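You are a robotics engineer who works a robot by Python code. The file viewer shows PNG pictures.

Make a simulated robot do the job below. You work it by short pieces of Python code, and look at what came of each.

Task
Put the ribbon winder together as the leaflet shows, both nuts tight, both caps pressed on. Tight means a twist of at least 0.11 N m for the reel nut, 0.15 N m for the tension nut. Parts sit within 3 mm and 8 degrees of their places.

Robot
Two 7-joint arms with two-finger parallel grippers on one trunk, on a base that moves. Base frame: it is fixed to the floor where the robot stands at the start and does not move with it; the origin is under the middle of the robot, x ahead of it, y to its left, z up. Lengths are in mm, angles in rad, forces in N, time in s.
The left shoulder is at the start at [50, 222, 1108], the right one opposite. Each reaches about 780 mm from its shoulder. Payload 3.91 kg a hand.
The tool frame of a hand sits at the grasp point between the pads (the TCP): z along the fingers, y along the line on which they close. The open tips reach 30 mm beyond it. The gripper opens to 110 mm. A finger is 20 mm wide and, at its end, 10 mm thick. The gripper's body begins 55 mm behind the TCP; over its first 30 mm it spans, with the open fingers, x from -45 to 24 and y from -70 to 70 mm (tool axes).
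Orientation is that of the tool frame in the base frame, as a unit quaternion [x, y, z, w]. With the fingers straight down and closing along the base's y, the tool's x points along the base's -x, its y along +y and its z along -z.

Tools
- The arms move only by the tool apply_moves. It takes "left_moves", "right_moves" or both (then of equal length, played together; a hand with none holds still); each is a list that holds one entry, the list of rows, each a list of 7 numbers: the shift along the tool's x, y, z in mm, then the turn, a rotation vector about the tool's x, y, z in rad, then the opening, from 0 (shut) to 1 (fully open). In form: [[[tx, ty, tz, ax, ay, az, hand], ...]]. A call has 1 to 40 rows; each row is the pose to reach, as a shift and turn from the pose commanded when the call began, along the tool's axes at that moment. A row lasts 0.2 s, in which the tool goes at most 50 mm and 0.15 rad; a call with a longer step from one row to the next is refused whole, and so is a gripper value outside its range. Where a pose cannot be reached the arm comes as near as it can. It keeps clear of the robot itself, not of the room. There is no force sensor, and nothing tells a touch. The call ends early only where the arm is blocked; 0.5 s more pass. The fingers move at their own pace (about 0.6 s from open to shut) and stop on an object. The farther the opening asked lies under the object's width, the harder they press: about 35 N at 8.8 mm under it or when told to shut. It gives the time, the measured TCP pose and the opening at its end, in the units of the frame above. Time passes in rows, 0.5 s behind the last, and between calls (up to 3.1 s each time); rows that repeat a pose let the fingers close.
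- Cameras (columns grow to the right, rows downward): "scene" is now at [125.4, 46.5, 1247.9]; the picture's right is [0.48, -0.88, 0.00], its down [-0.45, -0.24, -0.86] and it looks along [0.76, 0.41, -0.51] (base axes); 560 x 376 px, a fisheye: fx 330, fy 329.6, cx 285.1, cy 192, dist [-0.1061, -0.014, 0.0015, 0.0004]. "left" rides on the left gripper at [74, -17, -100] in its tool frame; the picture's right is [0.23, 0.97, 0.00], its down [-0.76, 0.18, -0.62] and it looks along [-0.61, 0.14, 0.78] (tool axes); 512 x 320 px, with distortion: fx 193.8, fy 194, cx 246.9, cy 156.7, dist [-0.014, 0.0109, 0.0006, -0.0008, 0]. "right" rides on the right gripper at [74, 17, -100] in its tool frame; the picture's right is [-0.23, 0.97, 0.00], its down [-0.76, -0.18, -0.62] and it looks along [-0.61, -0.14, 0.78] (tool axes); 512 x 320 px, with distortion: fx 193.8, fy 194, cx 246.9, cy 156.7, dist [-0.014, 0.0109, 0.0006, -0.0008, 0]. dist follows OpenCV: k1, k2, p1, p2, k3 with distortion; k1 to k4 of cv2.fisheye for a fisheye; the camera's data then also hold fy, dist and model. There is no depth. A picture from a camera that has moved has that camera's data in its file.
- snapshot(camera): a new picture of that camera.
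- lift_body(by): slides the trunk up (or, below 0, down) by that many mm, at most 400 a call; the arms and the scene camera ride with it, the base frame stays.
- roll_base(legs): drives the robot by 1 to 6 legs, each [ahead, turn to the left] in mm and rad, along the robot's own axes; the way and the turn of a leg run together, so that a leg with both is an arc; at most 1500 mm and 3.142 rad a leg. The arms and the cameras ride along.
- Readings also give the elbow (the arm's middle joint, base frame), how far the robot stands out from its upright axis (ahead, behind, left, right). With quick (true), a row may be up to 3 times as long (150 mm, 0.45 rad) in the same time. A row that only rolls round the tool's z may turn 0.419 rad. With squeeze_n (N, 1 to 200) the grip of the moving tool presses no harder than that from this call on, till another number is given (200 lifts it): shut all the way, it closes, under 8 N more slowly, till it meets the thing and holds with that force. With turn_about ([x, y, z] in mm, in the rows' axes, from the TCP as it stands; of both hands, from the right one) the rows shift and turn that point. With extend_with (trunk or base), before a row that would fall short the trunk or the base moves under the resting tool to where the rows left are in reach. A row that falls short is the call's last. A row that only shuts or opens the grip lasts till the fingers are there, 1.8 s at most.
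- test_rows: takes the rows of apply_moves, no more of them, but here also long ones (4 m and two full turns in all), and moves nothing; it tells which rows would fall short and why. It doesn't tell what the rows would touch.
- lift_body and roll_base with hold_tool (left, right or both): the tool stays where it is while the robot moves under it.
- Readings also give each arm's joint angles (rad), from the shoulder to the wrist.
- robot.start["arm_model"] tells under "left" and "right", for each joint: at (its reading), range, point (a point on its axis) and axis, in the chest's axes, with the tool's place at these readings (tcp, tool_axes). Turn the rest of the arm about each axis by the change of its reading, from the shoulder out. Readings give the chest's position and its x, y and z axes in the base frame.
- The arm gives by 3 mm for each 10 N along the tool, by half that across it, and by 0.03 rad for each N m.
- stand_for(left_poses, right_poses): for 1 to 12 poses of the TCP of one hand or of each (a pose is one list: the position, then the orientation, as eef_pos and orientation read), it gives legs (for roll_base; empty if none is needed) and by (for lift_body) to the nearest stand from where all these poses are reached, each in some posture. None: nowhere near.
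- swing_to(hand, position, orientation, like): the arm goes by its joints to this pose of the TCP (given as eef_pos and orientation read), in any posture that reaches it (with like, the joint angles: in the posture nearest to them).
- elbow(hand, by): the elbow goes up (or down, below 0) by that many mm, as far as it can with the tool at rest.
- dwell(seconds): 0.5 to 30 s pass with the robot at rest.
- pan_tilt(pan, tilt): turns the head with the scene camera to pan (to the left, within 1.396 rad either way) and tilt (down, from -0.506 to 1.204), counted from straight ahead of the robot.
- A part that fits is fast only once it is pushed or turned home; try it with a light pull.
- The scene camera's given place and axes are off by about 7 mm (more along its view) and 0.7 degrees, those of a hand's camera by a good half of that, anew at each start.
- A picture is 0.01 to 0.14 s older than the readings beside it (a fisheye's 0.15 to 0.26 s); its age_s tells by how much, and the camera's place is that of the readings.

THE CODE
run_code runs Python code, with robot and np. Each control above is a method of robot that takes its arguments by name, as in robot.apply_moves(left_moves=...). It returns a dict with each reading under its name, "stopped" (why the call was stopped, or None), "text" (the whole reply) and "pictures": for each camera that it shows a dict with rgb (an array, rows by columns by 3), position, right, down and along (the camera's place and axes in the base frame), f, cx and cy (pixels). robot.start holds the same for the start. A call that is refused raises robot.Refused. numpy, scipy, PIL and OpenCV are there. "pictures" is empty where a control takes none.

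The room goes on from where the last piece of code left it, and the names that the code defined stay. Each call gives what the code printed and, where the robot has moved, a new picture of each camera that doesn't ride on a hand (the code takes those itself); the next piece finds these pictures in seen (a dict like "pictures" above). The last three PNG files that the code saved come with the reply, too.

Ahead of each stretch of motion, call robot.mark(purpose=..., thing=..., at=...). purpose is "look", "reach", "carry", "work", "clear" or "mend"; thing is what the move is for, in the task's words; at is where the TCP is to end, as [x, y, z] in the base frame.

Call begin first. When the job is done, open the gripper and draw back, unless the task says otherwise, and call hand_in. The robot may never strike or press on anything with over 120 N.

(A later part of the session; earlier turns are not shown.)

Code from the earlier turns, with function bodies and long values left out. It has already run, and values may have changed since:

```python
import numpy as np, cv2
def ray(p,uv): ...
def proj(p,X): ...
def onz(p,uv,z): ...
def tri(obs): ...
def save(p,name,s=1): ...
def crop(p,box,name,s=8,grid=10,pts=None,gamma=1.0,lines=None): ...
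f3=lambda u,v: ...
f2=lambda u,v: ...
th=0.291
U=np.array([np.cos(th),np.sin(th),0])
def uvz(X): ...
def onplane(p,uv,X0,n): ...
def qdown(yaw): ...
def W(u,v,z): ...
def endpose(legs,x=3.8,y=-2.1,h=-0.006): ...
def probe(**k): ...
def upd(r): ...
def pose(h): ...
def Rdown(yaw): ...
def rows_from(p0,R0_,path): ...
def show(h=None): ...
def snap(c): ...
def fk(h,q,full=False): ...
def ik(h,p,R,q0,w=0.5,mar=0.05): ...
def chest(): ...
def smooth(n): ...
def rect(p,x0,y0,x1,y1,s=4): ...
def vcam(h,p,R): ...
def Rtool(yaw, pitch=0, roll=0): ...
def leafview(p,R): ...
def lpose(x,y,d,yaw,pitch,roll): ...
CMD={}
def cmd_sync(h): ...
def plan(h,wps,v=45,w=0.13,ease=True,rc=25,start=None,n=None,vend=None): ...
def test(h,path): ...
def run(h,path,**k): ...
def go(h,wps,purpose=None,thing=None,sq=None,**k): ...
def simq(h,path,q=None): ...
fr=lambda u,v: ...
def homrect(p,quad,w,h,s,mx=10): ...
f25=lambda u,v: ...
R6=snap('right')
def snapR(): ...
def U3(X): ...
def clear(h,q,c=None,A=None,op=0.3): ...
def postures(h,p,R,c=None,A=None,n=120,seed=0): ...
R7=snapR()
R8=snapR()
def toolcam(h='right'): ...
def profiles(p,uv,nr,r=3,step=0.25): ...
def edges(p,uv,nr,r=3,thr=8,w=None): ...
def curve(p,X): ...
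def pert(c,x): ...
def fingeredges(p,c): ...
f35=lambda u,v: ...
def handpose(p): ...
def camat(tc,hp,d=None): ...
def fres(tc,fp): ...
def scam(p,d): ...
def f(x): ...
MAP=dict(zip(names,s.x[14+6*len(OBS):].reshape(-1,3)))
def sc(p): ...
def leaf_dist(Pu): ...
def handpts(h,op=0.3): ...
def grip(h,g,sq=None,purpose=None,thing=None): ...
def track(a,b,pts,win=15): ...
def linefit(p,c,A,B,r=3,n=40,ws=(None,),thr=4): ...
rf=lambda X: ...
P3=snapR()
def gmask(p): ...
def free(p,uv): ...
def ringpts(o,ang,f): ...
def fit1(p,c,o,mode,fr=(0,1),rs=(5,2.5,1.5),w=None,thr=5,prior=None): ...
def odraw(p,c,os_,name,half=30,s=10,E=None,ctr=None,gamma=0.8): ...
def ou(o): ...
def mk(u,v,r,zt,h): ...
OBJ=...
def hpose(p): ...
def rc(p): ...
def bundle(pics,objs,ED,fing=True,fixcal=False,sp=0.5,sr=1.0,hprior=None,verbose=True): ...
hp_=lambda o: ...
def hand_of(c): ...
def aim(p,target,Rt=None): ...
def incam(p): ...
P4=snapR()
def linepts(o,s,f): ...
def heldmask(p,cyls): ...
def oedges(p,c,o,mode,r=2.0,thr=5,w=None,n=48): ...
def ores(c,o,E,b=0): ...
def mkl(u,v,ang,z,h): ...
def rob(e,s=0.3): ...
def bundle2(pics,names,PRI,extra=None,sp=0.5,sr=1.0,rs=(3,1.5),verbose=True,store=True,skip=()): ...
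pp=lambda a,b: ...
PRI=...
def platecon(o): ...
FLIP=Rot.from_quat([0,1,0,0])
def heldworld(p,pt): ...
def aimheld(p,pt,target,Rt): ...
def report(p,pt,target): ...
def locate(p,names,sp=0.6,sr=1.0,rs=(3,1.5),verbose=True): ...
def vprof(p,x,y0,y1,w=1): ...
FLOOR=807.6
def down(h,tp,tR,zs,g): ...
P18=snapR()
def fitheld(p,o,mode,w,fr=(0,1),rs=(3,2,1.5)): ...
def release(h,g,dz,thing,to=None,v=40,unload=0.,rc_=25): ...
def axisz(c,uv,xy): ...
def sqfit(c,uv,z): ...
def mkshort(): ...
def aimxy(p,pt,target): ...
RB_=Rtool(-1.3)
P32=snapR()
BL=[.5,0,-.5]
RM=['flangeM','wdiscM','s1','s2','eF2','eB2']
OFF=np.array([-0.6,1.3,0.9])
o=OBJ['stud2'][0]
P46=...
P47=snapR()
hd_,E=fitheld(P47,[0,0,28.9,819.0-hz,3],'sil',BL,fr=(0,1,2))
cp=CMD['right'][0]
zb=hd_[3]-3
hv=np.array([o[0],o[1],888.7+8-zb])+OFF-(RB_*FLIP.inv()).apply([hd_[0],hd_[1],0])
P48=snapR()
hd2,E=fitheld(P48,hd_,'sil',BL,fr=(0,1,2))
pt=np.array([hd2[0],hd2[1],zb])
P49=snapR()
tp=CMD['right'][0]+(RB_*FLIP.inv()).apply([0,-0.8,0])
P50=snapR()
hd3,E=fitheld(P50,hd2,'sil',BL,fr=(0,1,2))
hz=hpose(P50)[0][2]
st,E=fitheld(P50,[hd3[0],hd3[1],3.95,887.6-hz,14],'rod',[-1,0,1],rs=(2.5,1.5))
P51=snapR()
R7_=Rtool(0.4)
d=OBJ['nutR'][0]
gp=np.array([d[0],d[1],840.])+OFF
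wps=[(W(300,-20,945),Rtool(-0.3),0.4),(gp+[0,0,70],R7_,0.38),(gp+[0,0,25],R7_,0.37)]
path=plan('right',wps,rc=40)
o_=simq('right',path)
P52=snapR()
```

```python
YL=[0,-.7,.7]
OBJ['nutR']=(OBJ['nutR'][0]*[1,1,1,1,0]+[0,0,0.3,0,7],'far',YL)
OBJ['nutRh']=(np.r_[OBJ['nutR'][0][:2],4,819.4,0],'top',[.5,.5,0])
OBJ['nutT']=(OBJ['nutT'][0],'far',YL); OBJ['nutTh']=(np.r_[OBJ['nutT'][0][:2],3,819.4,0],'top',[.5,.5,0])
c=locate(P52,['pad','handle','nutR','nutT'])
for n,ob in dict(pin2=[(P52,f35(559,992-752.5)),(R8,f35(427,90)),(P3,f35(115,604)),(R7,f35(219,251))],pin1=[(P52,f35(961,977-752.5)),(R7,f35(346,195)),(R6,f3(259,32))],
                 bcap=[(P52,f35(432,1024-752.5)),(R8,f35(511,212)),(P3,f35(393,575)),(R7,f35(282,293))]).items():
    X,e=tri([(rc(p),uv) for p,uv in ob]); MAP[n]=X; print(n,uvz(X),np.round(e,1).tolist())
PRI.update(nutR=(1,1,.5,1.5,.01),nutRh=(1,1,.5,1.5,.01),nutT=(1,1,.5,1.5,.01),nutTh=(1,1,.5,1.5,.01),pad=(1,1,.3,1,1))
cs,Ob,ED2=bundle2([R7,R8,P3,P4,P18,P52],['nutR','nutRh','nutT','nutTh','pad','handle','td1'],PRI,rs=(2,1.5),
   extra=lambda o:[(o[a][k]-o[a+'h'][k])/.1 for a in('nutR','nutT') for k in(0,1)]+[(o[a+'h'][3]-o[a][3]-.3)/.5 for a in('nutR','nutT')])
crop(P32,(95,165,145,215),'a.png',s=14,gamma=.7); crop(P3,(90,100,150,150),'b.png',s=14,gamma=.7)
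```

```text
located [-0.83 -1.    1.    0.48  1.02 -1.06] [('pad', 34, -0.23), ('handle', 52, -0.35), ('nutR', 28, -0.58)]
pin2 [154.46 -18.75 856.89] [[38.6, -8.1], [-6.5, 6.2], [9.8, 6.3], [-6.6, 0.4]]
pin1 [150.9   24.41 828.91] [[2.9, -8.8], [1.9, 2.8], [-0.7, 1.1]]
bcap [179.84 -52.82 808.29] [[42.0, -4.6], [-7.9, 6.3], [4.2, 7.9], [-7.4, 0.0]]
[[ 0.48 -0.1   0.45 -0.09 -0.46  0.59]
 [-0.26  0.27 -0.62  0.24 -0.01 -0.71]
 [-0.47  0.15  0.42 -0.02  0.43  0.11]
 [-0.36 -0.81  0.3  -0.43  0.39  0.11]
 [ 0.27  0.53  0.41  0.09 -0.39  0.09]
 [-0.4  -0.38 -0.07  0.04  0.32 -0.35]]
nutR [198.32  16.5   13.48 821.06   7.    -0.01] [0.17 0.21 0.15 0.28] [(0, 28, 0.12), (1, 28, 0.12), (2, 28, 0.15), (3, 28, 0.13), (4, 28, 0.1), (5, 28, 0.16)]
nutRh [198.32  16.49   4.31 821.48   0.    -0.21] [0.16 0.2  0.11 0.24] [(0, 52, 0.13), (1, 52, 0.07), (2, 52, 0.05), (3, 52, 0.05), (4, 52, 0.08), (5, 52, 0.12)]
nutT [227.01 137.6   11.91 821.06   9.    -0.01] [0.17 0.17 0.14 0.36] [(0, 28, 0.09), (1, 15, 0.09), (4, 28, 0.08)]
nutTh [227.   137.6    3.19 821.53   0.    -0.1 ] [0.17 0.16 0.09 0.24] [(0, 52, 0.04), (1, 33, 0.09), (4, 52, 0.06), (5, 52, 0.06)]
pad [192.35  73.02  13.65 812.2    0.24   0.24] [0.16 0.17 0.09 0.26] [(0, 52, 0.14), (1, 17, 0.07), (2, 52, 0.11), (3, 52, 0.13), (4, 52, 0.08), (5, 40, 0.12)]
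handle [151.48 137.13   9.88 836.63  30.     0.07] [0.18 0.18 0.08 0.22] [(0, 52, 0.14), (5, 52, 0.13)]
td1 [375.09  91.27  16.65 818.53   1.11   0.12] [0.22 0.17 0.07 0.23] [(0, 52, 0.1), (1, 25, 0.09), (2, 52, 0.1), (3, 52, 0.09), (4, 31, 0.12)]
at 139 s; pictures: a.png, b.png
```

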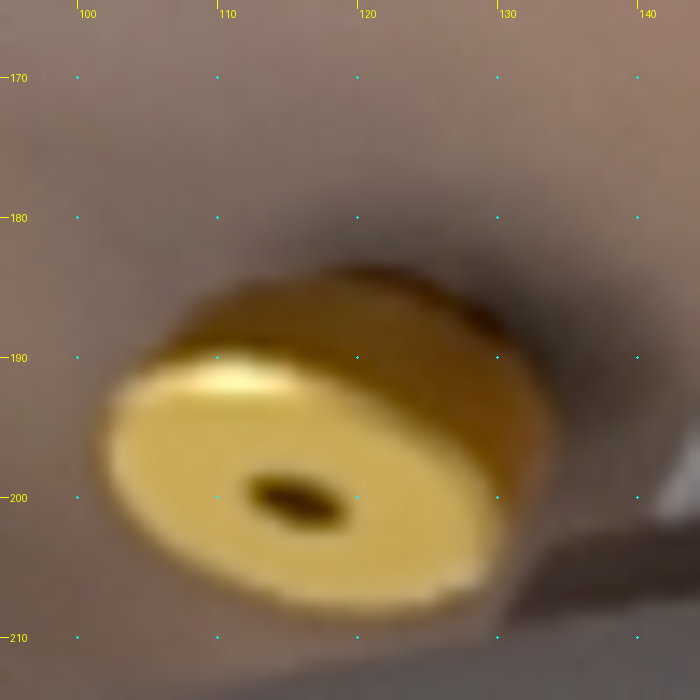

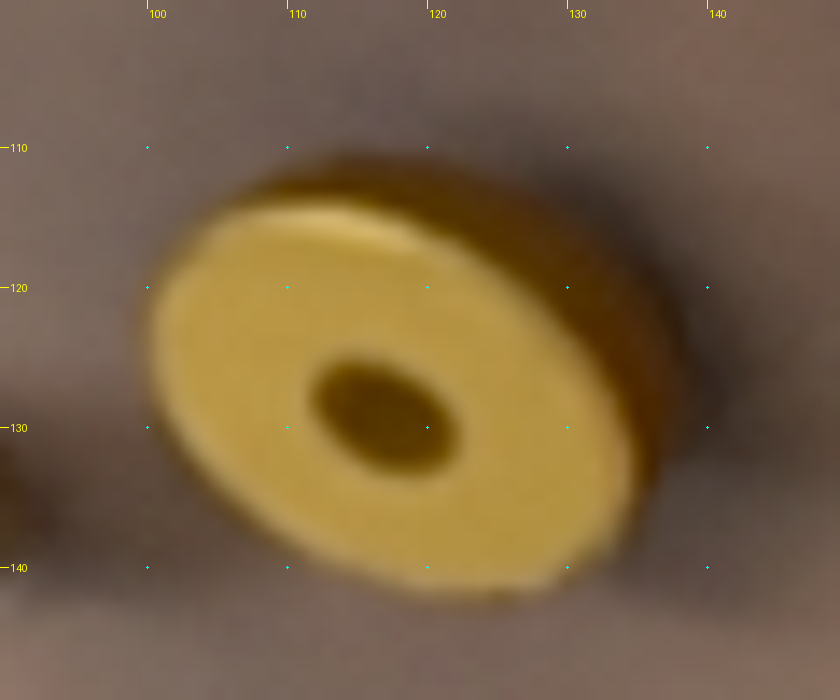

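```python
d=OBJ['nutR'][0]
tp=aimxy(P52,np.array([0,0,-30.]),[d[0],d[1],810.6])
go('right',[(tp,R7_,0.34)],'reach','reel nut',v=15)
P53=snapR(); c=locate(P53,['nutR','nutRh','nutT','nutTh','pad','handle']); report(P53,np.array([0,0,-30.]),d)
tp=aimxy(P53,np.array([0,0,-30.]),[d[0],d[1],810.6])
run('right',[(tp,R7_,0.29),(tp,R7_,0.0)],squeeze_n=200)
P54=snapR(); c=locate(P54,['nutT','nutTh','pad','handle']); hz=hand_of(c)[0][2]; zb=FLOOR-hz; print(hz)
hn,E=fitheld(P54,[0,0,4.3,821.5-hz,0],'top',[.5,.5,0],fr=(0,1,2)); hn_,E=fitheld(P54,[0,0,13.5,821.06-hz,7],'far',YL)
odraw(P54,incam(P54),[hn,hn_],'a.png',half=35,s=12,ctr=(249,128))
```

```text
right 3 rows t 140.3 uvz [198.33  16.7  840.4 ] err [ 1.14 -1.99 -1.71] rot [-3.09 -3.24 -1.32] w 38.2 j [ 0.97  1.82 -1.68  2.1   1.3  -0.9   0.88]
located [-0.71 -0.28  0.4   0.12  0.15  0.21] [('nutR', 28, -0.06), ('nutRh', 52, 0.14), ('pad', 35, -0.35), ('handle', 52, -0.29)]
held at [198.21  16.45 810.21] target minus held, hand axes [0.11 0.01] tilt [-4.09  2.88] cmd-actual [-0.98  2.18  1.91]
right 2 rows t 141.3 uvz [198.46  17.49 840.6 ] err [ 0.96 -1.27 -1.91] rot [-3.09 -3.24 -1.32] w 26.2 j [ 0.97  1.82 -1.68  2.1   1.31 -0.91  0.87]
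located [-0.9  -0.49  0.53  0.06  0.23  0.27] [('pad', 52, -0.35), ('handle', 51, -0.32)]
841.1303125844985
top [  0.7   -0.15   4.2  -19.63   0.  ] 52 0.13
far [  0.7   -0.36  13.5  -20.07   7.  ] 13 0.07
at 141 s; pictures: scene, a.png
```

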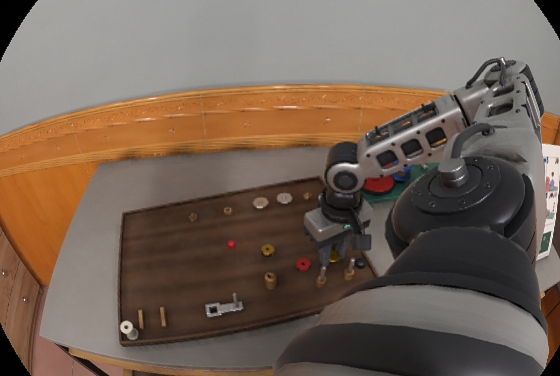

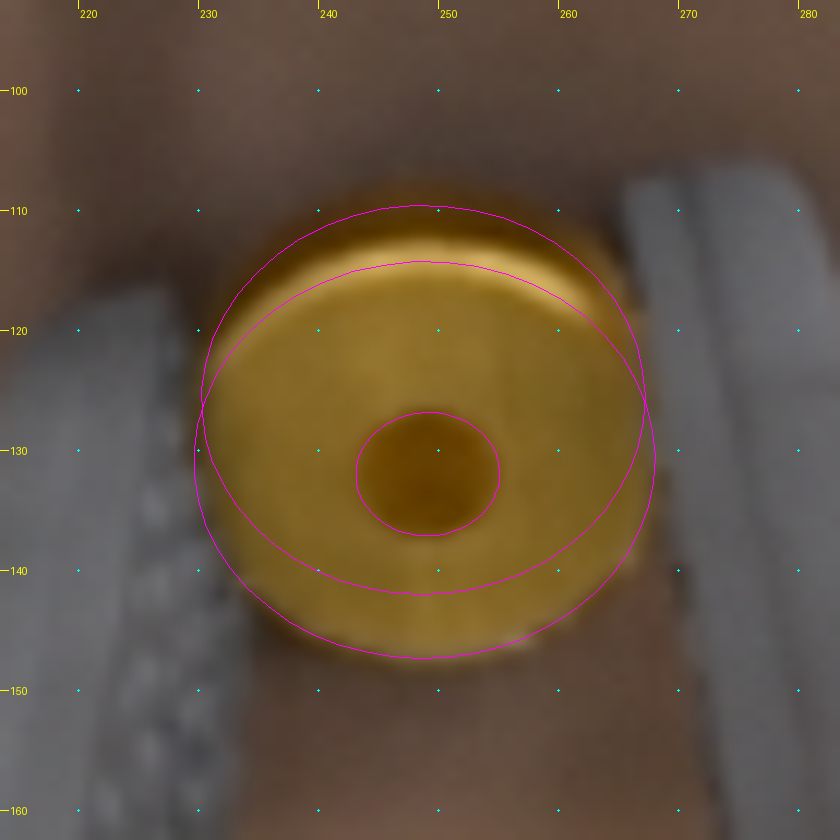

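```python
c=locate(P51,['eF2','eB2','s1','s2','wdiscM','flangeM'])
OBJ['bdU']=(np.r_[o[:2],28.9,867.3,3],'far',[0,.5,-.5])
o2,E,m=fit1(P51,c,*OBJ['bdU'][:2],w=[0,.5,-.5],fr=(0,1),rs=(2,1.5),thr=3); print(ou(o2),m); OBJ['bdU']=(o2,'sil',[0,.5,-.5])
o3,E,m=fit1(P51,c,o*[1,1,1,1,.7],'rod',w=[-1,0,1],fr=(0,1),rs=(2,1.5),thr=3); print(ou(o3),m)
YN=2.4; RN=Rtool(YN); pt=np.array([0.55,-0.15,zb]); cp=CMD['right'][0]
hv=np.array([o[0],o[1],888.7+9-zb])+OFF-(RN*FLIP.inv()).apply([pt[0],pt[1],0])
wps=[(cp+[0,0,85],None,0),(W(370,-20,962),Rtool(1.1),0),(W(420,-160,962),Rtool(2.1),0),(hv+[0,0,22],RN,0),(hv,RN,0)]
path=plan('right',wps,rc=40); o_=simq('right',path); print([clear('right',x[0]).tolist() for x in o_][::2],o_[-1])
go('right',wps,'carry','reel nut',rc=40)
P55=snapR()
hn2,E=fitheld(P55,hn,'top',[.5,.5,0],fr=(0,1,2))
heldmask(P55,[np.r_[hn[:2],14,hn[3],10]]); RN_=['flangeM','wdiscM','bdU','s1','s2','eF2','eB2','eF1','eB1']; c=locate(P55,RN_); report(P55,pt,o)
odraw(P55,c,[o,OBJ['bdU'][0]],'a.png',half=95,s=6,ctr=(249,100))
```

```text
located [-0.31  0.12 -0.3  -0.08  0.03 -0.4 ] [('eF2', 45, -0.14), ('eB2', 31, -0.05), ('s1', 28, -0.13), ('s2', 28, 0.07), ('wdiscM', 16, -0.06), ('flangeM', 17, -0.1)]
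[ 422.11 -207.07   28.9   867.3     3.  ] 0.07611377078149859
[ 422.28 -207.36    3.98  887.22   14.  ] 0.15696486252379893
[[140.0, 99.0, 164.0, 137.0], [163.0, 115.0, 159.0, 133.0], [144.0, 99.0, 151.0, 117.0], [117.0, 89.0, 163.0, 112.0], [110.0, 83.0, 160.0, 101.0], [111.0, 76.0, 146.0, 112.0], [109.0, 70.0, 139.0, 111.0], [103.0, 65.0, 139.0, 109.0], [97.0, 58.0, 139.0, 103.0], [89.0, 45.0, 139.0, 107.0]] (array([ 1.1 ,  1.64, -1.55,  0.67,  1.94, -1.33, -2.51]), np.float64(0.0002886093609058602), array([ 144.84, -156.34, 1183.92]))
right 19 rows t 145.5 uvz [ 423.28 -207.78  931.  ] err [ 1.21 -0.8  -1.13] rot [-1.5   2.4   2.84] w 26.2 j [ 1.05  1.63 -1.52  0.65  1.97 -1.32 -2.53]
top [  0.74  -0.14   4.15 -19.63   0.  ] 52 0.04
located [-0.41 -1.42 -0.57 -0.1   0.2   0.19] [('flangeM', 13, 0.17), ('wdiscM', 21, -0.1), ('bdU', 26, 0.73), ('s1', 28, 0.3), ('eF2', 34, -0.14), ('eB2', 26, -0.11), ('eB1', 60, -0.05)]
held at [ 423.7  -208.31  897.13] target minus held, hand axes [1.54 0.45] tilt [1.63 0.69] cmd-actual [-2.24  1.54  1.47]
at 146 s; pictures: scene, a.png
```

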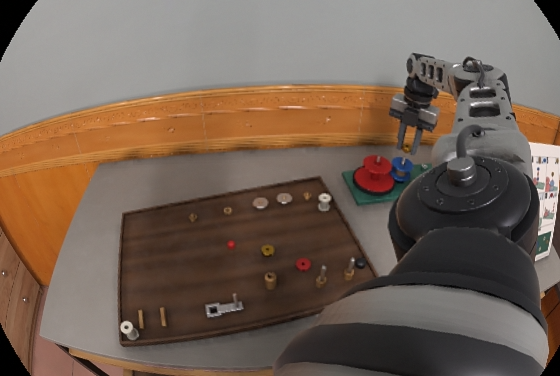

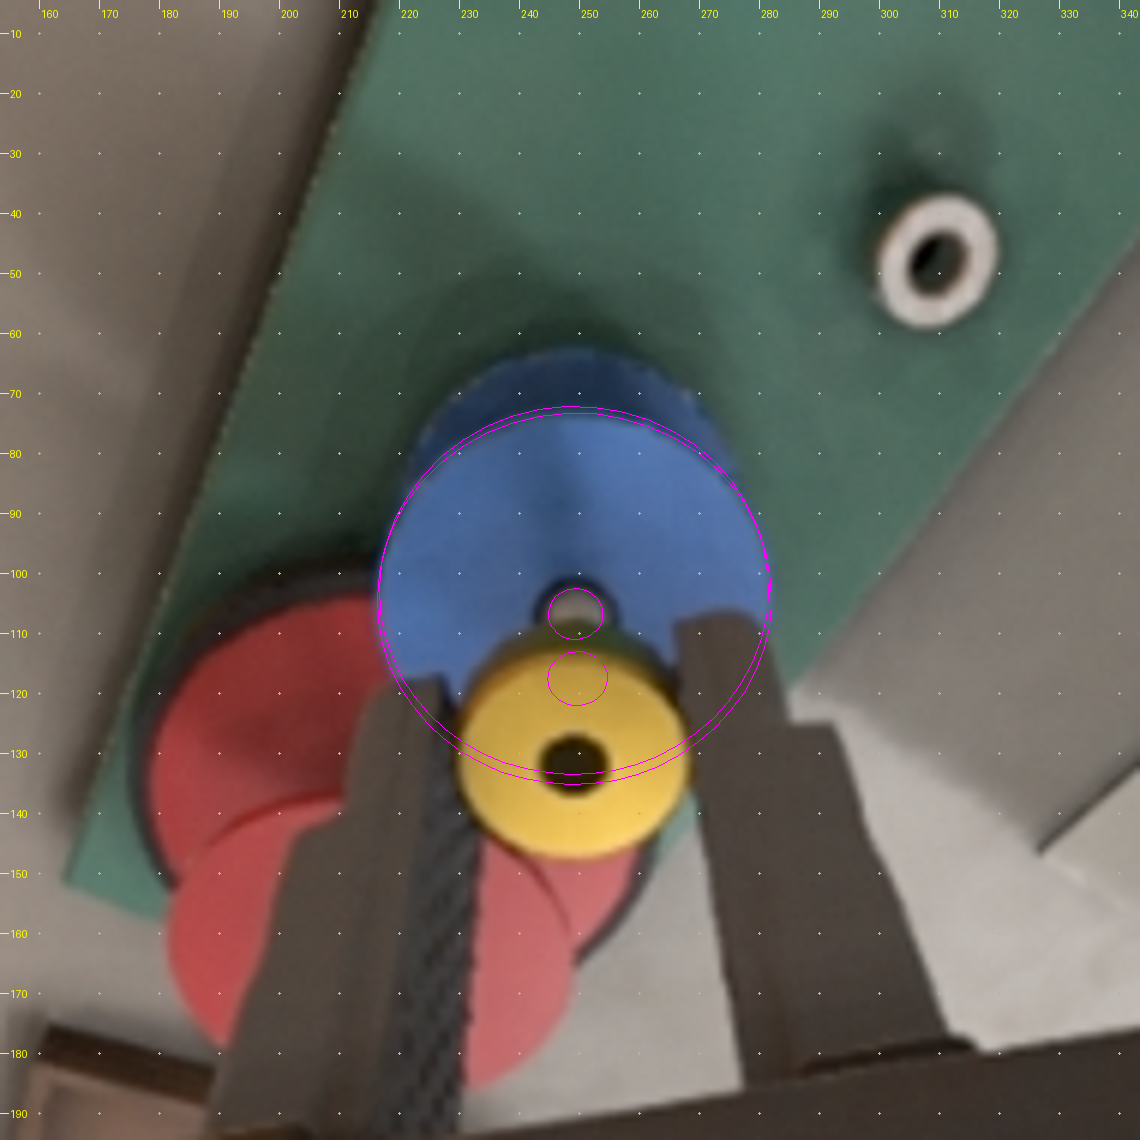

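```python
o[:2]=W(422.28,-207.45,0)[:2]; pt=np.array([0.65,-0.15,zb])
tp=aimxy(P55,pt,[o[0],o[1],888.7])-0.3*U
run('right',down('right',tp,RN,[4,1.5],0))
P56=snapR(); heldmask(P56,[np.r_[hn[:2],14,hn[3],10]]); c=locate(P56,RN_); report(P56,pt,o)
tp=aimxy(P56,pt,[o[0],o[1],888.7])
run('right',down('right',tp,RN,[1,-1,-3.5,-6],0))
P57=snapR(); hn2,E=fitheld(P57,hn,'top',[.5,.5,0],fr=(0,1,2)); heldmask(P57,[np.r_[hn[:2],14,hn[3],10]]); c=locate(P57,RN_); report(P57,pt,o)
odraw(P57,c,[o,OBJ['bdU'][0]],'a.png',half=50,s=10,ctr=(249,120))
```

```text
right 2 rows t 146.2 uvz [ 421.79 -206.5   923.9 ] err [ 1.21 -0.29 -1.3 ] rot [ 1.95 -0.45  0.89] w 26.2 j [ 1.04  1.64 -1.54  0.68  2.   -1.29 -2.52]
located [-1.16 -1.48  0.18 -0.41  0.45 -0.13] [('flangeM', 12, 0.15), ('wdiscM', 22, -0.08), ('bdU', 20, 0.18), ('s1', 28, 0.43), ('eF2', 33, -0.12), ('eB2', 25, -0.2), ('eB1', 60, -0.01)]
held at [ 421.16 -206.84  890.41] target minus held, hand axes [-1.24 -0.31] tilt [-1.05 -0.47] cmd-actual [-1.19  1.23  1.26]
right 4 rows t 147.3 uvz [ 420.45 -207.14  916.9 ] err [-1.14 -1.02 -0.59] rot [-0.   -0.    0.89] w 26.2 j [ 1.02  1.62 -1.57  0.65  2.03 -1.28 -2.54]
top [  0.74  -0.15   4.16 -19.63   0.  ] 52 0.05
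located [ 0.56 -1.23  0.06 -0.39 -0.13  0.08] [('wdiscM', 23, -0.03), ('bdU', 13, 0.01), ('s1', 28, 0.3), ('eF2', 33, -0.16), ('eB2', 25, -0.03), ('eB1', 59, -0.06)]
held at [ 421.88 -207.74  883.13] target minus held, hand axes [-0.1  -0.49] tilt [-0.38  0.09] cmd-actual [-0.91  1.6   0.83]
at 147 s; pictures: scene, a.png
```

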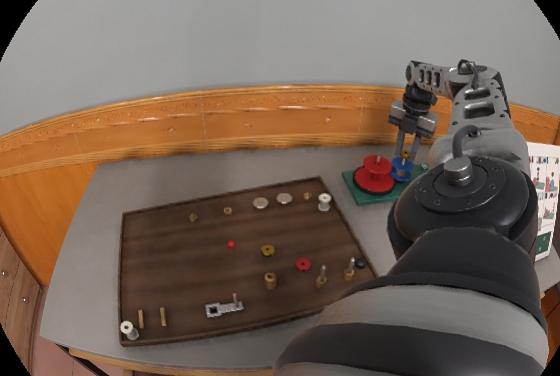

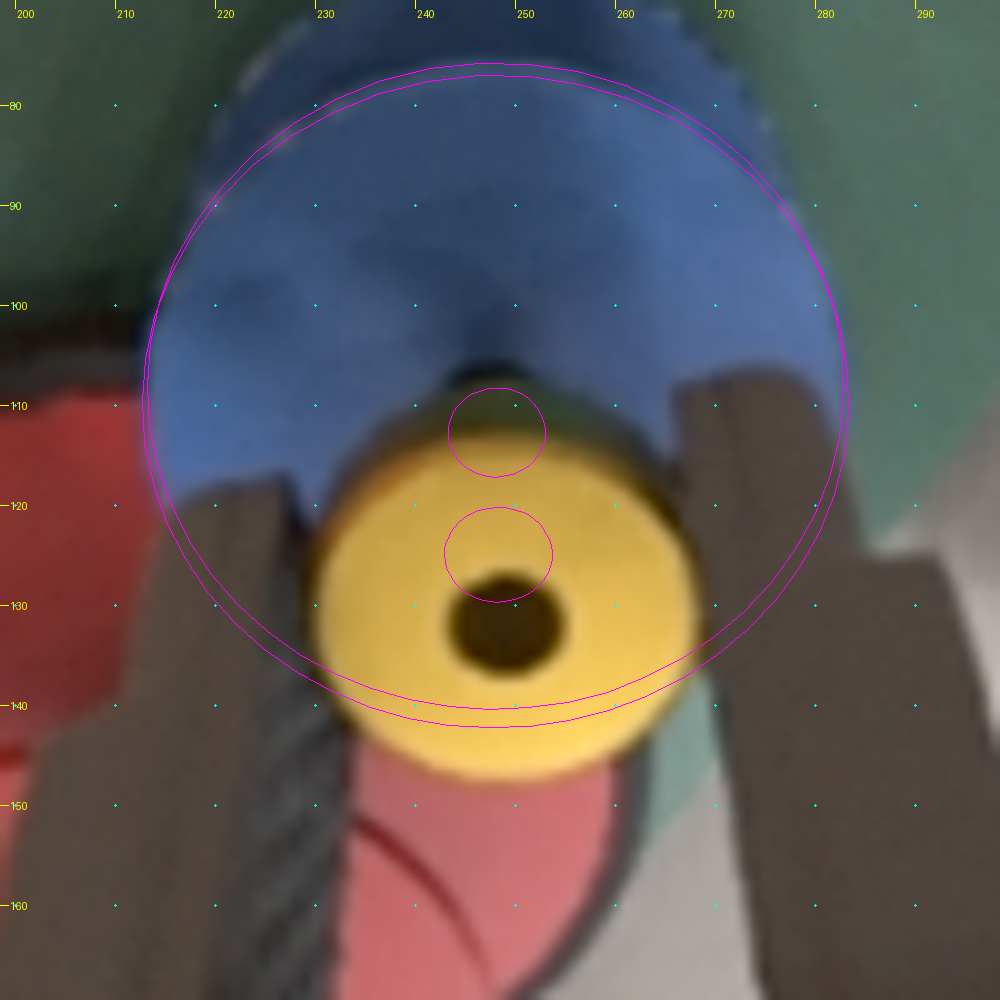

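```python
HN=[np.r_[hn[:2],14,hn[3],10]]
def nutstate(names=None,verbose=False):
    p=snapR(); h2,E,m=fit1(p,incam(p),hn,'top',fr=(0,1,2),w=[.5,.5,0],thr=3); heldmask(p,HN); c=locate(p,names or RN_,verbose=verbose); hp,hR=hand_of(c)
    dr=(hR*p['cmd'][1].inv()).as_rotvec()*1000; X=heldworld(p,pt)
    yaw=(hR*FLIP.inv()).as_euler('zyx')[0]-th
    print('nut',uvz(X),'cmd-act',p['cmd'][0]-hp,'rot',dr,'yaw %.2f'%yaw,'j7',p['st']['right_joint angles'][6],'hole',None if h2 is None else h2[:3],'w',p['st']['right_width'])
    return p,X,p['cmd'][0]-hp
for k in range(3):
    tp=CMD['right'][0]
    run('right',down('right',tp,RN,[-3,-6],0)); p,X,e=nutstate()
    if e[2]<-1.2: break
crop(p,(200,70,300,170),'a.png',s=10)
```

```text
right 2 rows t 148.1 uvz [ 422.81 -207.95  909.9 ] err [ 1.36 -1.12 -1.59] rot [-0.   -0.    0.89] w 26.2 j [ 1.01  1.61 -1.59  0.64  2.06 -1.26 -2.54]
nut [ 421.98 -207.67  876.68] cmd-act [-1.    1.48  1.28] rot [-0.7  -0.11  1.56] yaw 2.40 j7 -2.545 hole [ 0.37 -0.14  4.39] w 26.2
right 2 rows t 148.8 uvz [ 420.79 -208.08  906.6 ] err [-0.54 -1.82  1.11] rot [ 1.95 -0.45  0.89] w 26.2 j [ 1.    1.6  -1.6   0.62  2.09 -1.25 -2.56]
nut [ 421.63 -207.4   872.7 ] cmd-act [-0.57  1.46 -0.74] rot [ 3.37 -0.35  0.96] yaw 2.40 j7 -2.557 hole [ 0.97 -0.22  4.47] w 26.2
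right 2 rows t 149.4 uvz [ 420.79 -208.08  906.5 ] err [-0.54 -1.82  7.01] rot [ 5.85 -1.34 -1.51] w 26.2 j [ 0.99  1.59 -1.6   0.61  2.1  -1.25 -2.56]
nut [ 421.69 -207.47  872.82] cmd-act [-0.63  1.55 -6.86] rot [ 4.45 -1.08 -1.22] yaw 2.40 j7 -2.564 hole [ 1.   -0.23  4.47] w 26.2
at 149 s; pictures: scene, a.png
```

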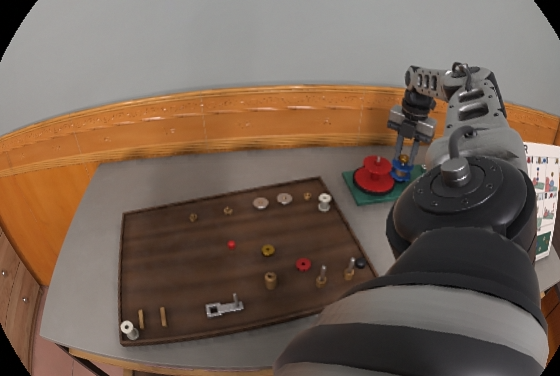

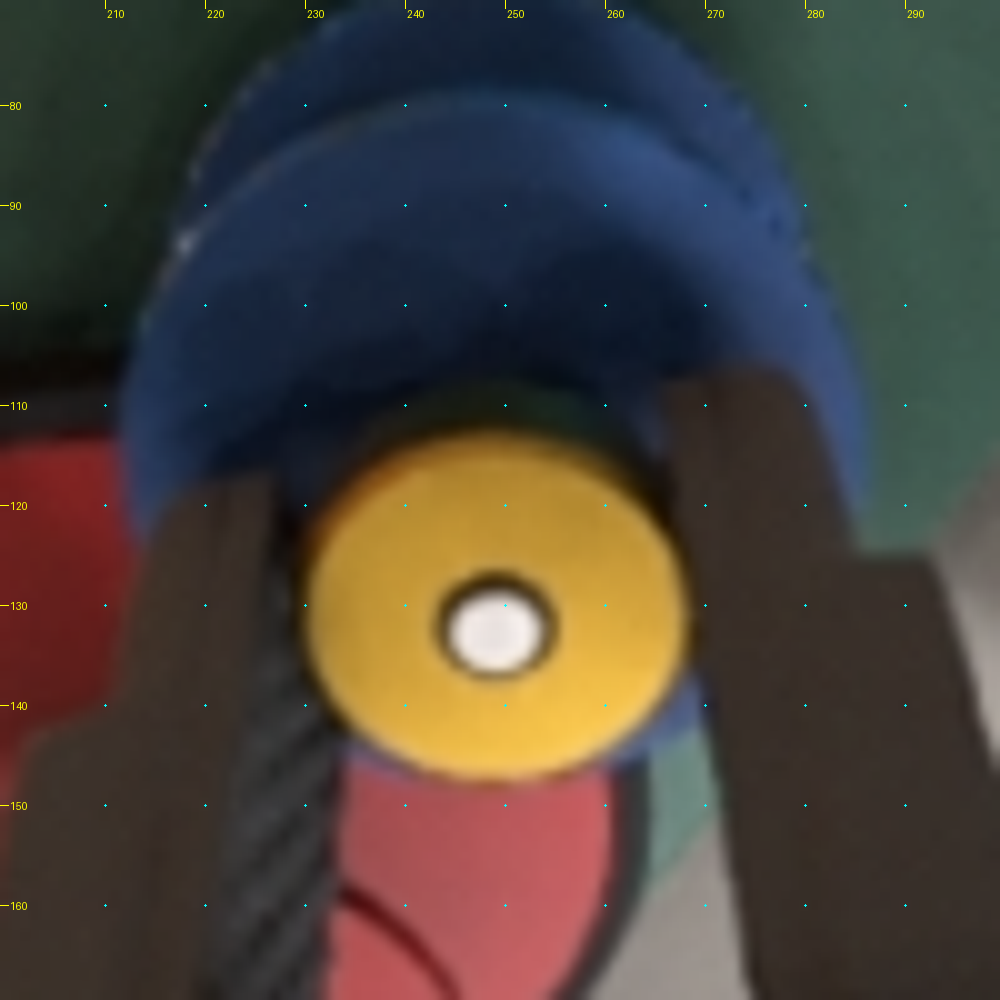

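```python
AX=CMD['right'][0]+(RN*FLIP.inv()).apply([pt[0],pt[1],0]); YC=YN
def turn(dy,dz=0.,g=0.0,step=0.145,**k):
    global YC,AX
    n=int(np.ceil(abs(dy)/step)); path=[]
    for i in range(1,n+1):
        R=Rtool(YC+dy*i/n); path.append((AX+[0,0,dz*i/n]-(R*FLIP.inv()).apply([pt[0],pt[1],0]),R,g))
    t=test('right',path)
    if 'every row' not in t: raise Exception(t)
    r=run('right',path,**k); YC+=dy; AX=AX+[0,0,dz]; return r
robot.mark(purpose='work',thing='reel nut',at=list(CMD['right'][0]))
NP=[p]
turn(-1.45); p,X,e=nutstate(); NP.append(p)
save(np.hstack([np.array(crop(q,(215,95,285,165),None,s=10)) for q in NP[-2:]]),'a.png')
```

```text
right 10 rows t 151.8 uvz [ 420.86 -208.2   906.1 ] err [ 0.43 -1.78  6.61] rot [ 6.98 -9.76  1.59] w 26.2 j [ 0.93  1.6  -1.54  0.63  2.11 -1.23 -1.11]
nut [ 422.12 -207.76  872.38] cmd-act [-0.85  1.77 -6.41] rot [ 6.47 -9.25 -0.53] yaw 0.95 j7 -1.11 hole [ 1.39 -0.33  4.53] w 26.2
at 152 s; pictures: scene, a.png
```

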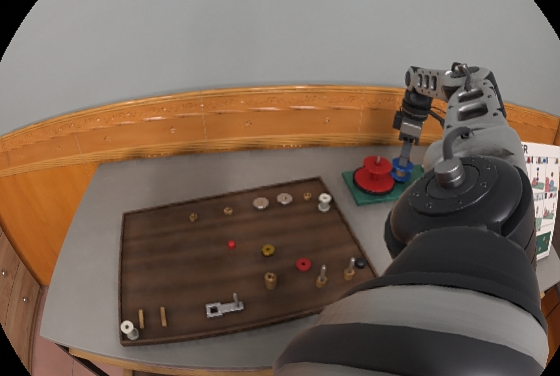

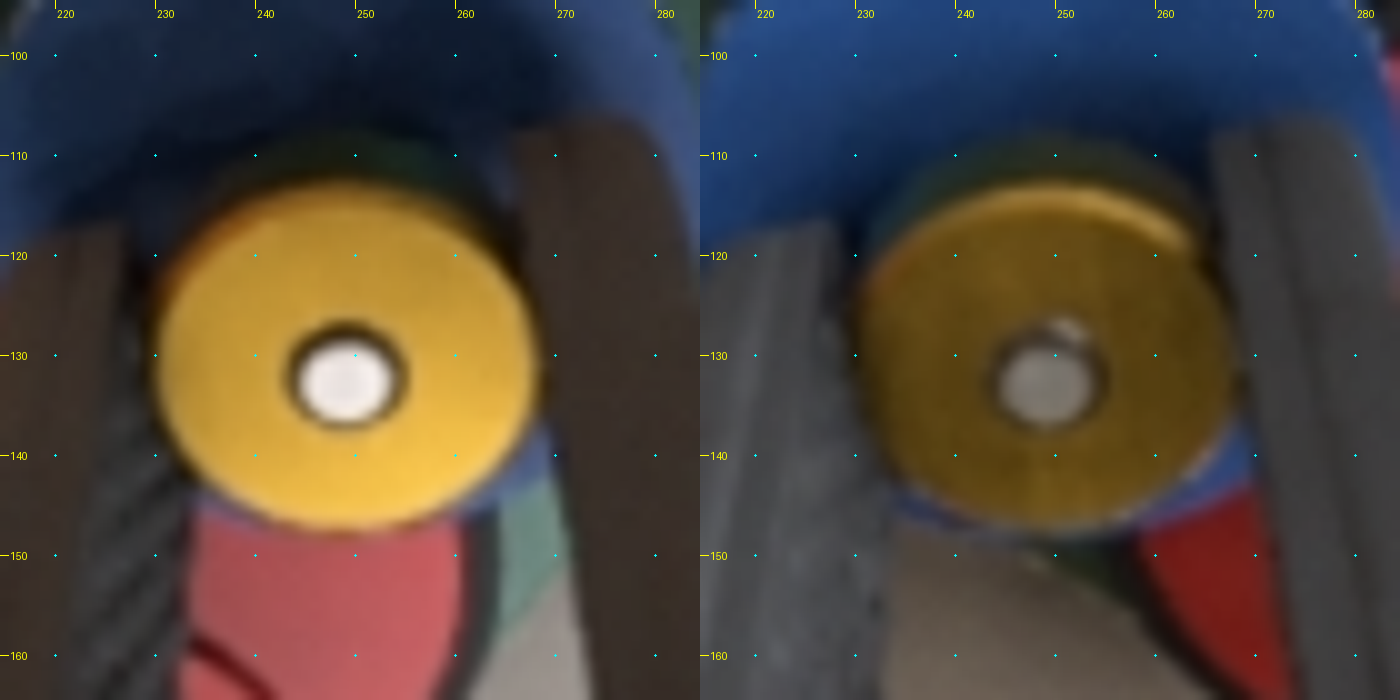

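```python
def studtop(p,z=-18.6,x0=0.7,w=[0,0,-1],r=3.3):
    m=p.pop('_m',None); o_,E,md=fit1(p,incam(p),[x0,-0.15,r,z,0],'top',fr=(0,1,2),w=w,thr=2,rs=(2.5,1.5,1.2)); 
    if m is not None: p['_m']=m
    return o_[:3],proj(incam(p),[o_[0],o_[1],z]),round(md,2)
turn(-2.03); p,X,e=nutstate(); NP.append(p)
for q in NP: print(studtop(q))
save(np.hstack([np.array(crop(q,(215,95,285,165),None,s=10)) for q in NP[-2:]]),'a.png')
```

```text
right 14 rows t 155.1 uvz [ 421.76 -208.68  905.2 ] err [ 1.43 -3.11  5.71] rot [ -2.  -10.   -3.2] w 26.2 j [ 0.84  1.61 -1.47  0.64  2.1  -1.22  0.94]
nut [ 421.67 -208.38  871.97] cmd-act [-0.56  2.21 -6.01] rot [ -2.07 -10.22  -2.09] yaw -1.08 j7 0.935 hole [ 1.88 -0.12  4.28] w 26.2
(array([ 0.58, -0.18,  3.07]), array([249.1 , 132.76]), np.float64(0.02))
(array([ 0.94, -0.23,  3.04]), array([249.14, 133.21]), np.float64(0.08))
(array([ 1.42, -0.23,  3.01]), array([249.3 , 133.78]), np.float64(0.15))
at 155 s; pictures: scene, a.png
```

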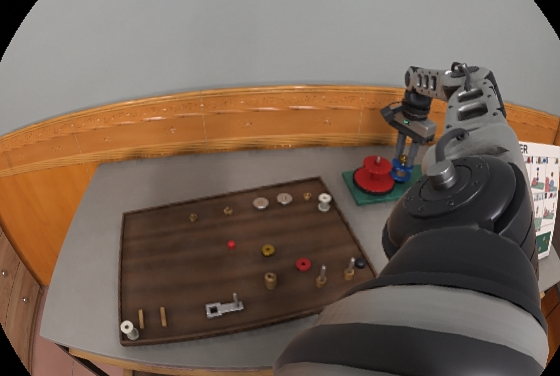

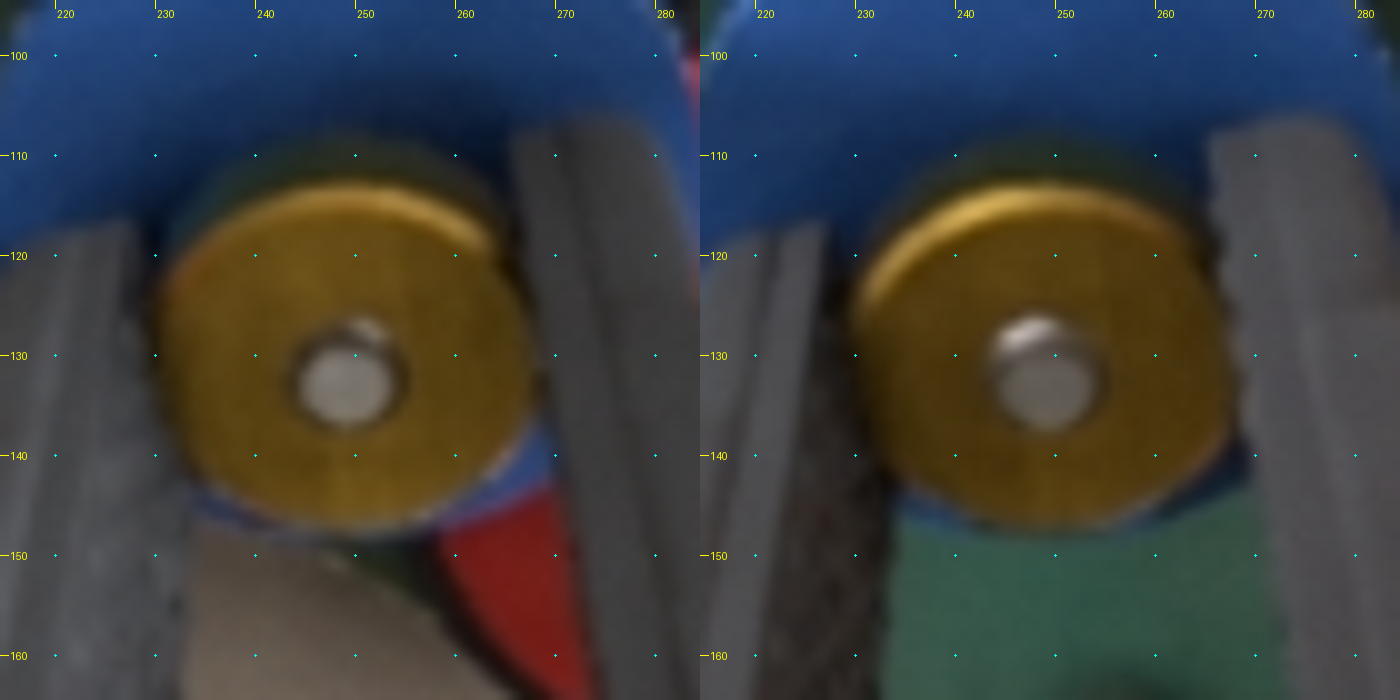

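```python
turn(-1.885,dz=-0.5); p,X,e=nutstate(); NP.append(p); print(studtop(p,x0=1.8))
crop(p,(215,95,285,165),'a.png',s=10)
```

```text
right 14 rows t 158.2 uvz [ 421.73 -208.78  904.7 ] err [ 0.43 -2.8   5.71] rot [ 3.34 -5.37 -1.4 ] w 26.2 j [ 0.77  1.6  -1.4   0.62  2.12 -1.23  2.8 ]
nut [ 421.39 -208.11  871.68] cmd-act [-0.39  2.19 -6.23] rot [ 2.75 -5.02  0.06] yaw -2.96 j7 2.803 hole [ 1.24 -0.26  4.45] w 26.2
(array([ 1.37, -0.29,  3.11]), array([249.2 , 133.74]), np.float64(0.1))
at 158 s; pictures: scene, a.png
```

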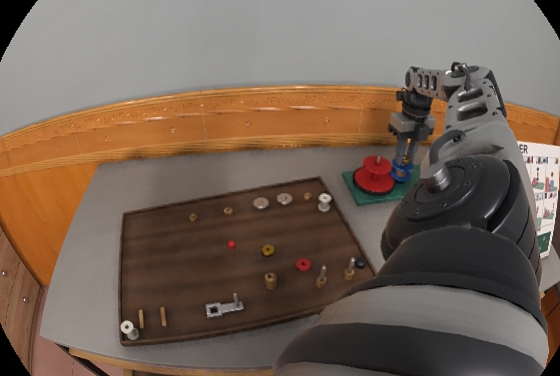

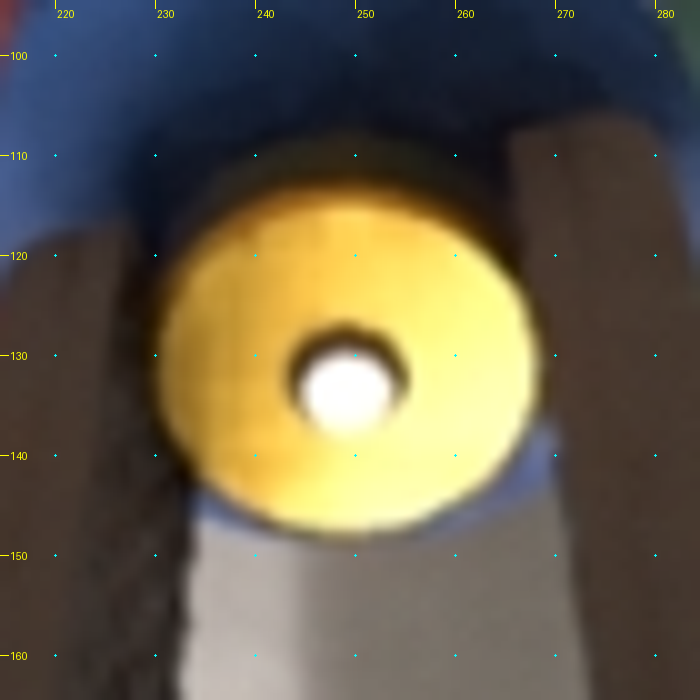

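```python
def rows_from(p0,R0_,path):
    out=[]; prev=np.zeros(3)
    for p,R,g in path:
        rv=(R0_.inv()*R).as_rotvec(); a=np.linalg.norm(rv)
        if a>1e-9:
            cands=[rv*(a+2*np.pi*k)/a for k in(-1,0,1)]; rv=min(cands,key=lambda x:np.linalg.norm(x-prev))
        prev=rv; out.append([float(round(x,6)) for x in np.r_[R0_.inv().apply(np.array(p)-p0),rv,g]])
    return out
def rolls(P,y0,y1,g,step=0.41):
    n=int(np.ceil(abs(y1-y0)/step)); return [(P.copy(),Rtool(y0+(y1-y0)*i/n),g) for i in range(1,n+1)]
def regrip(y1,press,zfree,sq=200,gopen=0.32):
    """unload, open, wind back to yaw y1, shut, press; zfree: commanded TCP height without load"""
    global YC,AX,pt
    cp,cR,_=CMD['right']; P=np.r_[AX[:2],zfree]
    path=[(np.r_[cp[:2],zfree],cR,0.0),(P,cR,gopen)]+rolls(P,YC,y1,gopen)
    path+=[(P,Rtool(y1),0.0),(P-[0,0,press],Rtool(y1),0.0)]
    t=test('right',path)
    if 'every row' not in t: raise Exception(t)
    run('right',path,squeeze_n=sq); YC=y1; AX=P-[0,0,press]; pt=np.array([0,0,pt[2]])
def stroke(y1,step=0.3):
    global YC
    path=rolls(AX,YC,y1,0.0,step); t=test('right',path)
    if 'every row' not in t: raise Exception(t)
    run('right',path); YC=y1
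zfree=hand_of(rc(p))[0][2]+0.9
regrip(2.55,7.0,zfree); p,X,e=nutstate(); NP.append(p); print(studtop(p,x0=1.2))
crop(p,(215,95,285,165),'a.png',s=10)
```

```text
right 18 rows t 163.0 uvz [ 421.68 -207.2   905.6 ] err [ 0.58 -1.14  6.48] rot [ 3.65 -2.58 -0.45] w 26.9 j [ 0.68  1.59 -1.32  0.62  2.13 -1.23 -2.72]
nut [ 422.03 -208.38  871.03] cmd-act [-1.18  2.29 -5.45] rot [ 3.58 -2.15 -0.99] yaw 2.55 j7 -2.717 hole [ 2.06 -0.35  4.56] w 26.9
(array([ 2.1 , -0.33,  3.1 ]), array([249.38, 134.61]), np.float64(0.08))
at 163 s; pictures: scene, a.png
```

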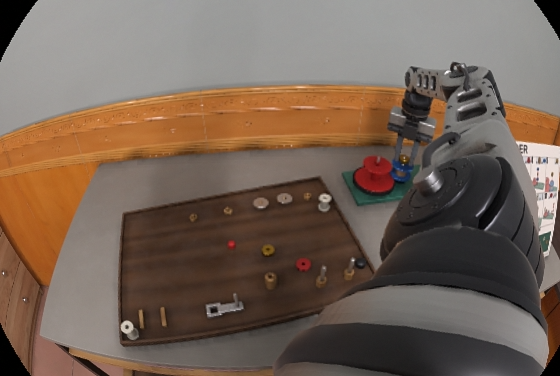

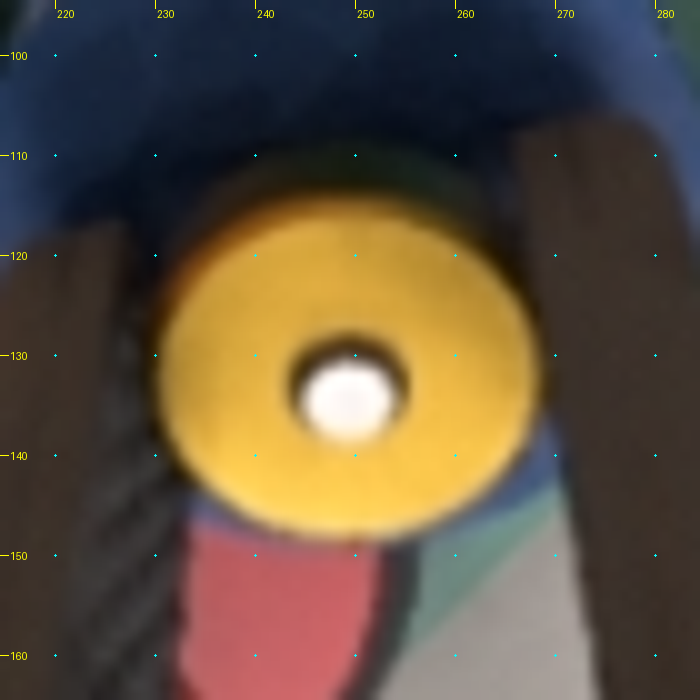

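```python
def farrim(p,x0=1.0):
    m=p.pop('_m',None); o_,E,md=fit1(p,incam(p),[x0,-0.2,13.5,-20.07,7],'far',fr=(0,1),w=[-.6,-.3,.6],thr=2,rs=(2.5,1.5,1.2))
    if m is not None: p['_m']=m
    return o_[:2]
def prot(p,x0=1.5):
    a=studtop(p,x0=x0)[0]; b=farrim(p); return round((a[0]-b[0])/0.605+1.47,2),b
print([prot(q) for q in NP])
stroke(-2.98); p,X,e=nutstate(); NP.append(p); print(prot(p,2.5))
crop(p,(215,95,285,165),'a.png',s=10)
```

```text
[(np.float64(1.41), array([ 0.61, -0.09])), (np.float64(1.56), array([0.88, 0.12])), (np.float64(2.34), array([0.89, 0.41])), (np.float64(2.05), array([ 1.02, -0.08])), (np.float64(2.43), array([ 1.52, -0.1 ]))]
right 19 rows t 167.3 uvz [ 421.32 -208.76  903.7 ] err [ 0.68 -2.74  4.58] rot [ 0.    0.   -2.89] w 26.9 j [ 0.52  1.59 -1.17  0.61  2.14 -1.23  2.81]
nut [ 422.4  -207.9   870.32] cmd-act [-1.37  1.63 -4.73] rot [ 0.82 -2.82 -2.37] yaw -2.98 j7 2.813 hole [ 1.7  -0.28  4.4 ] w 26.9
(np.float64(3.4), array([ 1.68, -0.11]))
at 167 s; pictures: scene, a.png
```

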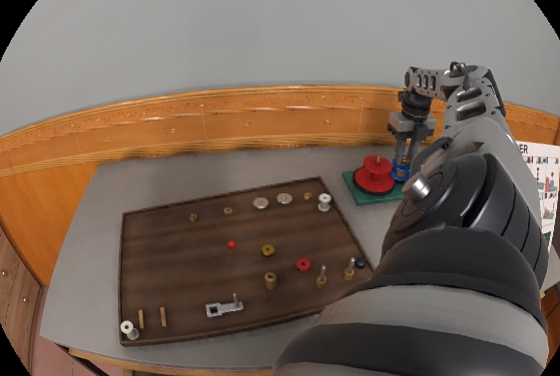

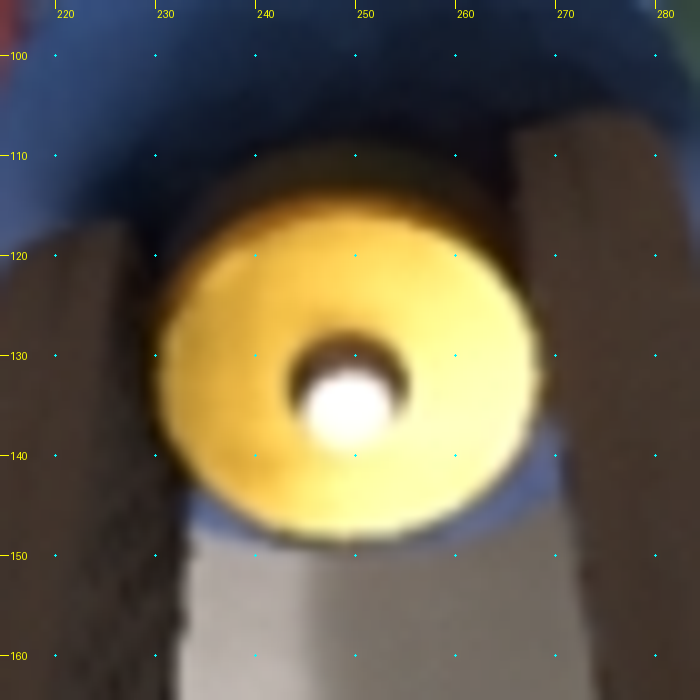

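```python
def onestroke(press=7.0,dzf=1.2,y1=-2.98):
    global p,X,e
    zfree=hand_of(rc(p))[0][2]+dzf
    regrip(2.55,press,zfree); p,X,e=nutstate(); NP.append(p); print(prot(p,2.5))
    stroke(y1); p,X,e=nutstate(); NP.append(p); print(prot(p,3.0))
onestroke()
save(np.hstack([np.array(crop(q,(215,95,285,165),None,s=10)) for q in NP[-2:]]),'a.png')
```

```text
right 18 rows t 171.9 uvz [ 421.27 -208.22  903.7 ] err [ 0.48 -2.24  5.65] rot [ 7.31 -5.15 -0.45] w 26.0 j [ 0.49  1.59 -1.15  0.61  2.15 -1.23 -2.72]
nut [ 422.11 -207.63  870.14] cmd-act [-0.96  1.67 -5.62] rot [ 7.07 -4.5   0.94] yaw 2.55 j7 -2.724 hole [ 1.15 -0.24  4.41] w 26.0
(np.float64(3.74), array([ 1.01, -0.09]))
right 19 rows t 176.3 uvz [ 421.38 -208.57  902.3 ] err [ 0.68 -2.54  4.25] rot [-1.05 -4.35 -2.89] w 26.0 j [ 0.37  1.6  -1.04  0.62  2.16 -1.22  2.81]
nut [ 422.55 -207.58  869.05] cmd-act [-1.35  1.28 -4.54] rot [ 0.47 -4.89 -2.28] yaw -2.98 j7 2.813 hole [ 1.22 -0.26  4.39] w 26.0
(np.float64(4.3), array([ 1.45, -0.24]))
at 176 s; pictures: scene, a.png
```

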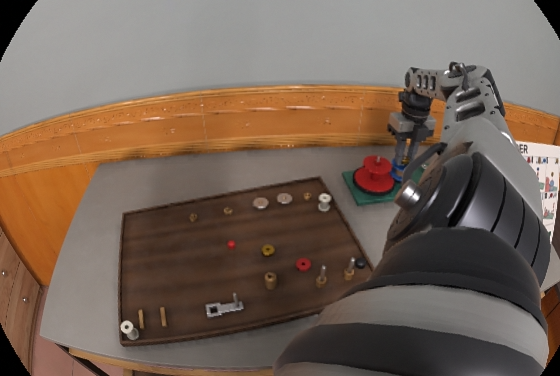

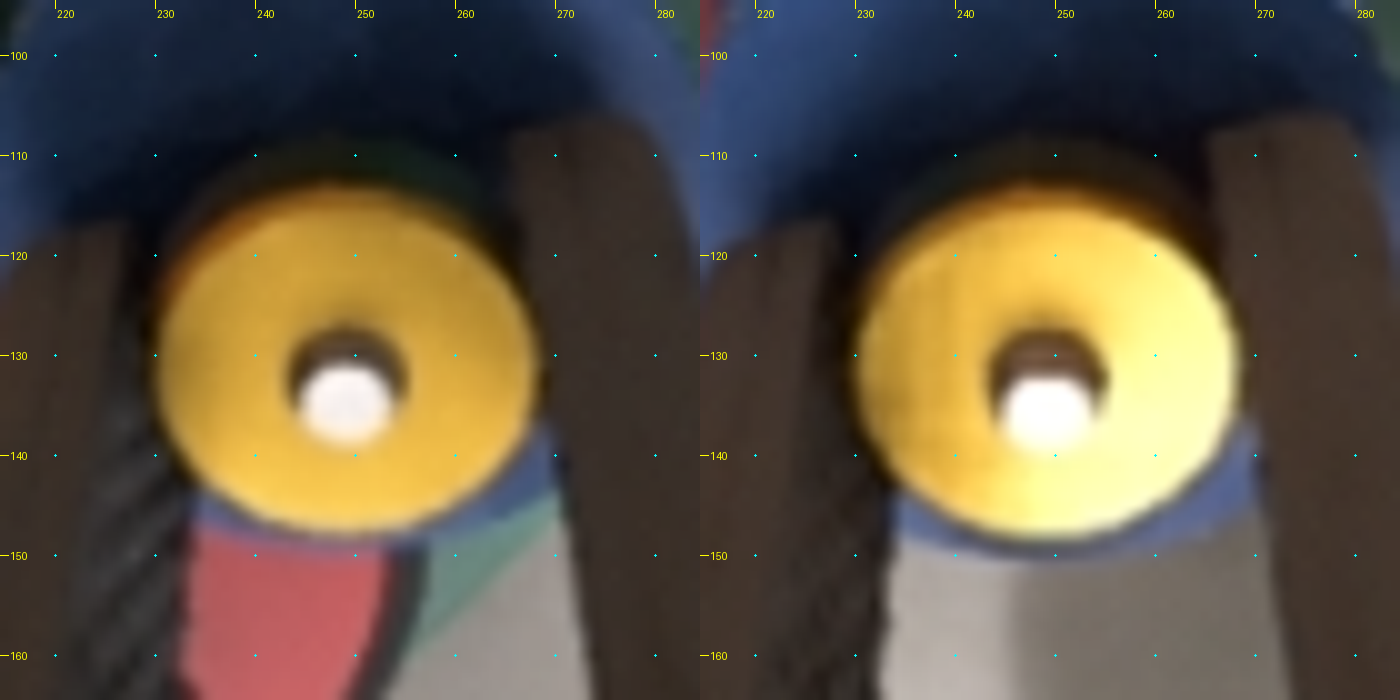

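```python
onestroke(press=8.0,dzf=1.5)
save(np.hstack([np.array(crop(q,(215,95,285,165),None,s=10)) for q in NP[-2:]]),'a.png')
```

```text
right 18 rows t 180.9 uvz [ 421.55 -207.99  903.1 ] err [ 0.68 -1.94  7.02] rot [ 1.08 -6.23 -2.43] w 27.0 j [ 0.38  1.59 -1.05  0.62  2.15 -1.22 -2.72]
nut [ 422.26 -207.49  869.  ] cmd-act [-1.01  1.25 -6.44] rot [-0.26 -6.07 -1.69] yaw 2.55 j7 -2.716 hole [ 1.63 -0.23  4.45] w 27.0
(np.float64(4.87), array([ 1.68, -0.16]))
right 19 rows t 185.1 uvz [ 422.98 -208.11  900.5 ] err [ 2.08 -1.64  4.42] rot [5.85 1.35 3.4 ] w 27.0 j [ 0.29  1.59 -0.95  0.6   2.15 -1.23  2.8 ]
nut [ 422.66 -207.6   867.91] cmd-act [-1.65  1.38 -5.36] rot [4.03 0.33 2.47] yaw -2.98 j7 2.8 hole [ 1.7  -0.24  4.39] w 27.0
(np.float64(5.85), array([ 1.93, -0.15]))
at 185 s; pictures: scene, a.png
```

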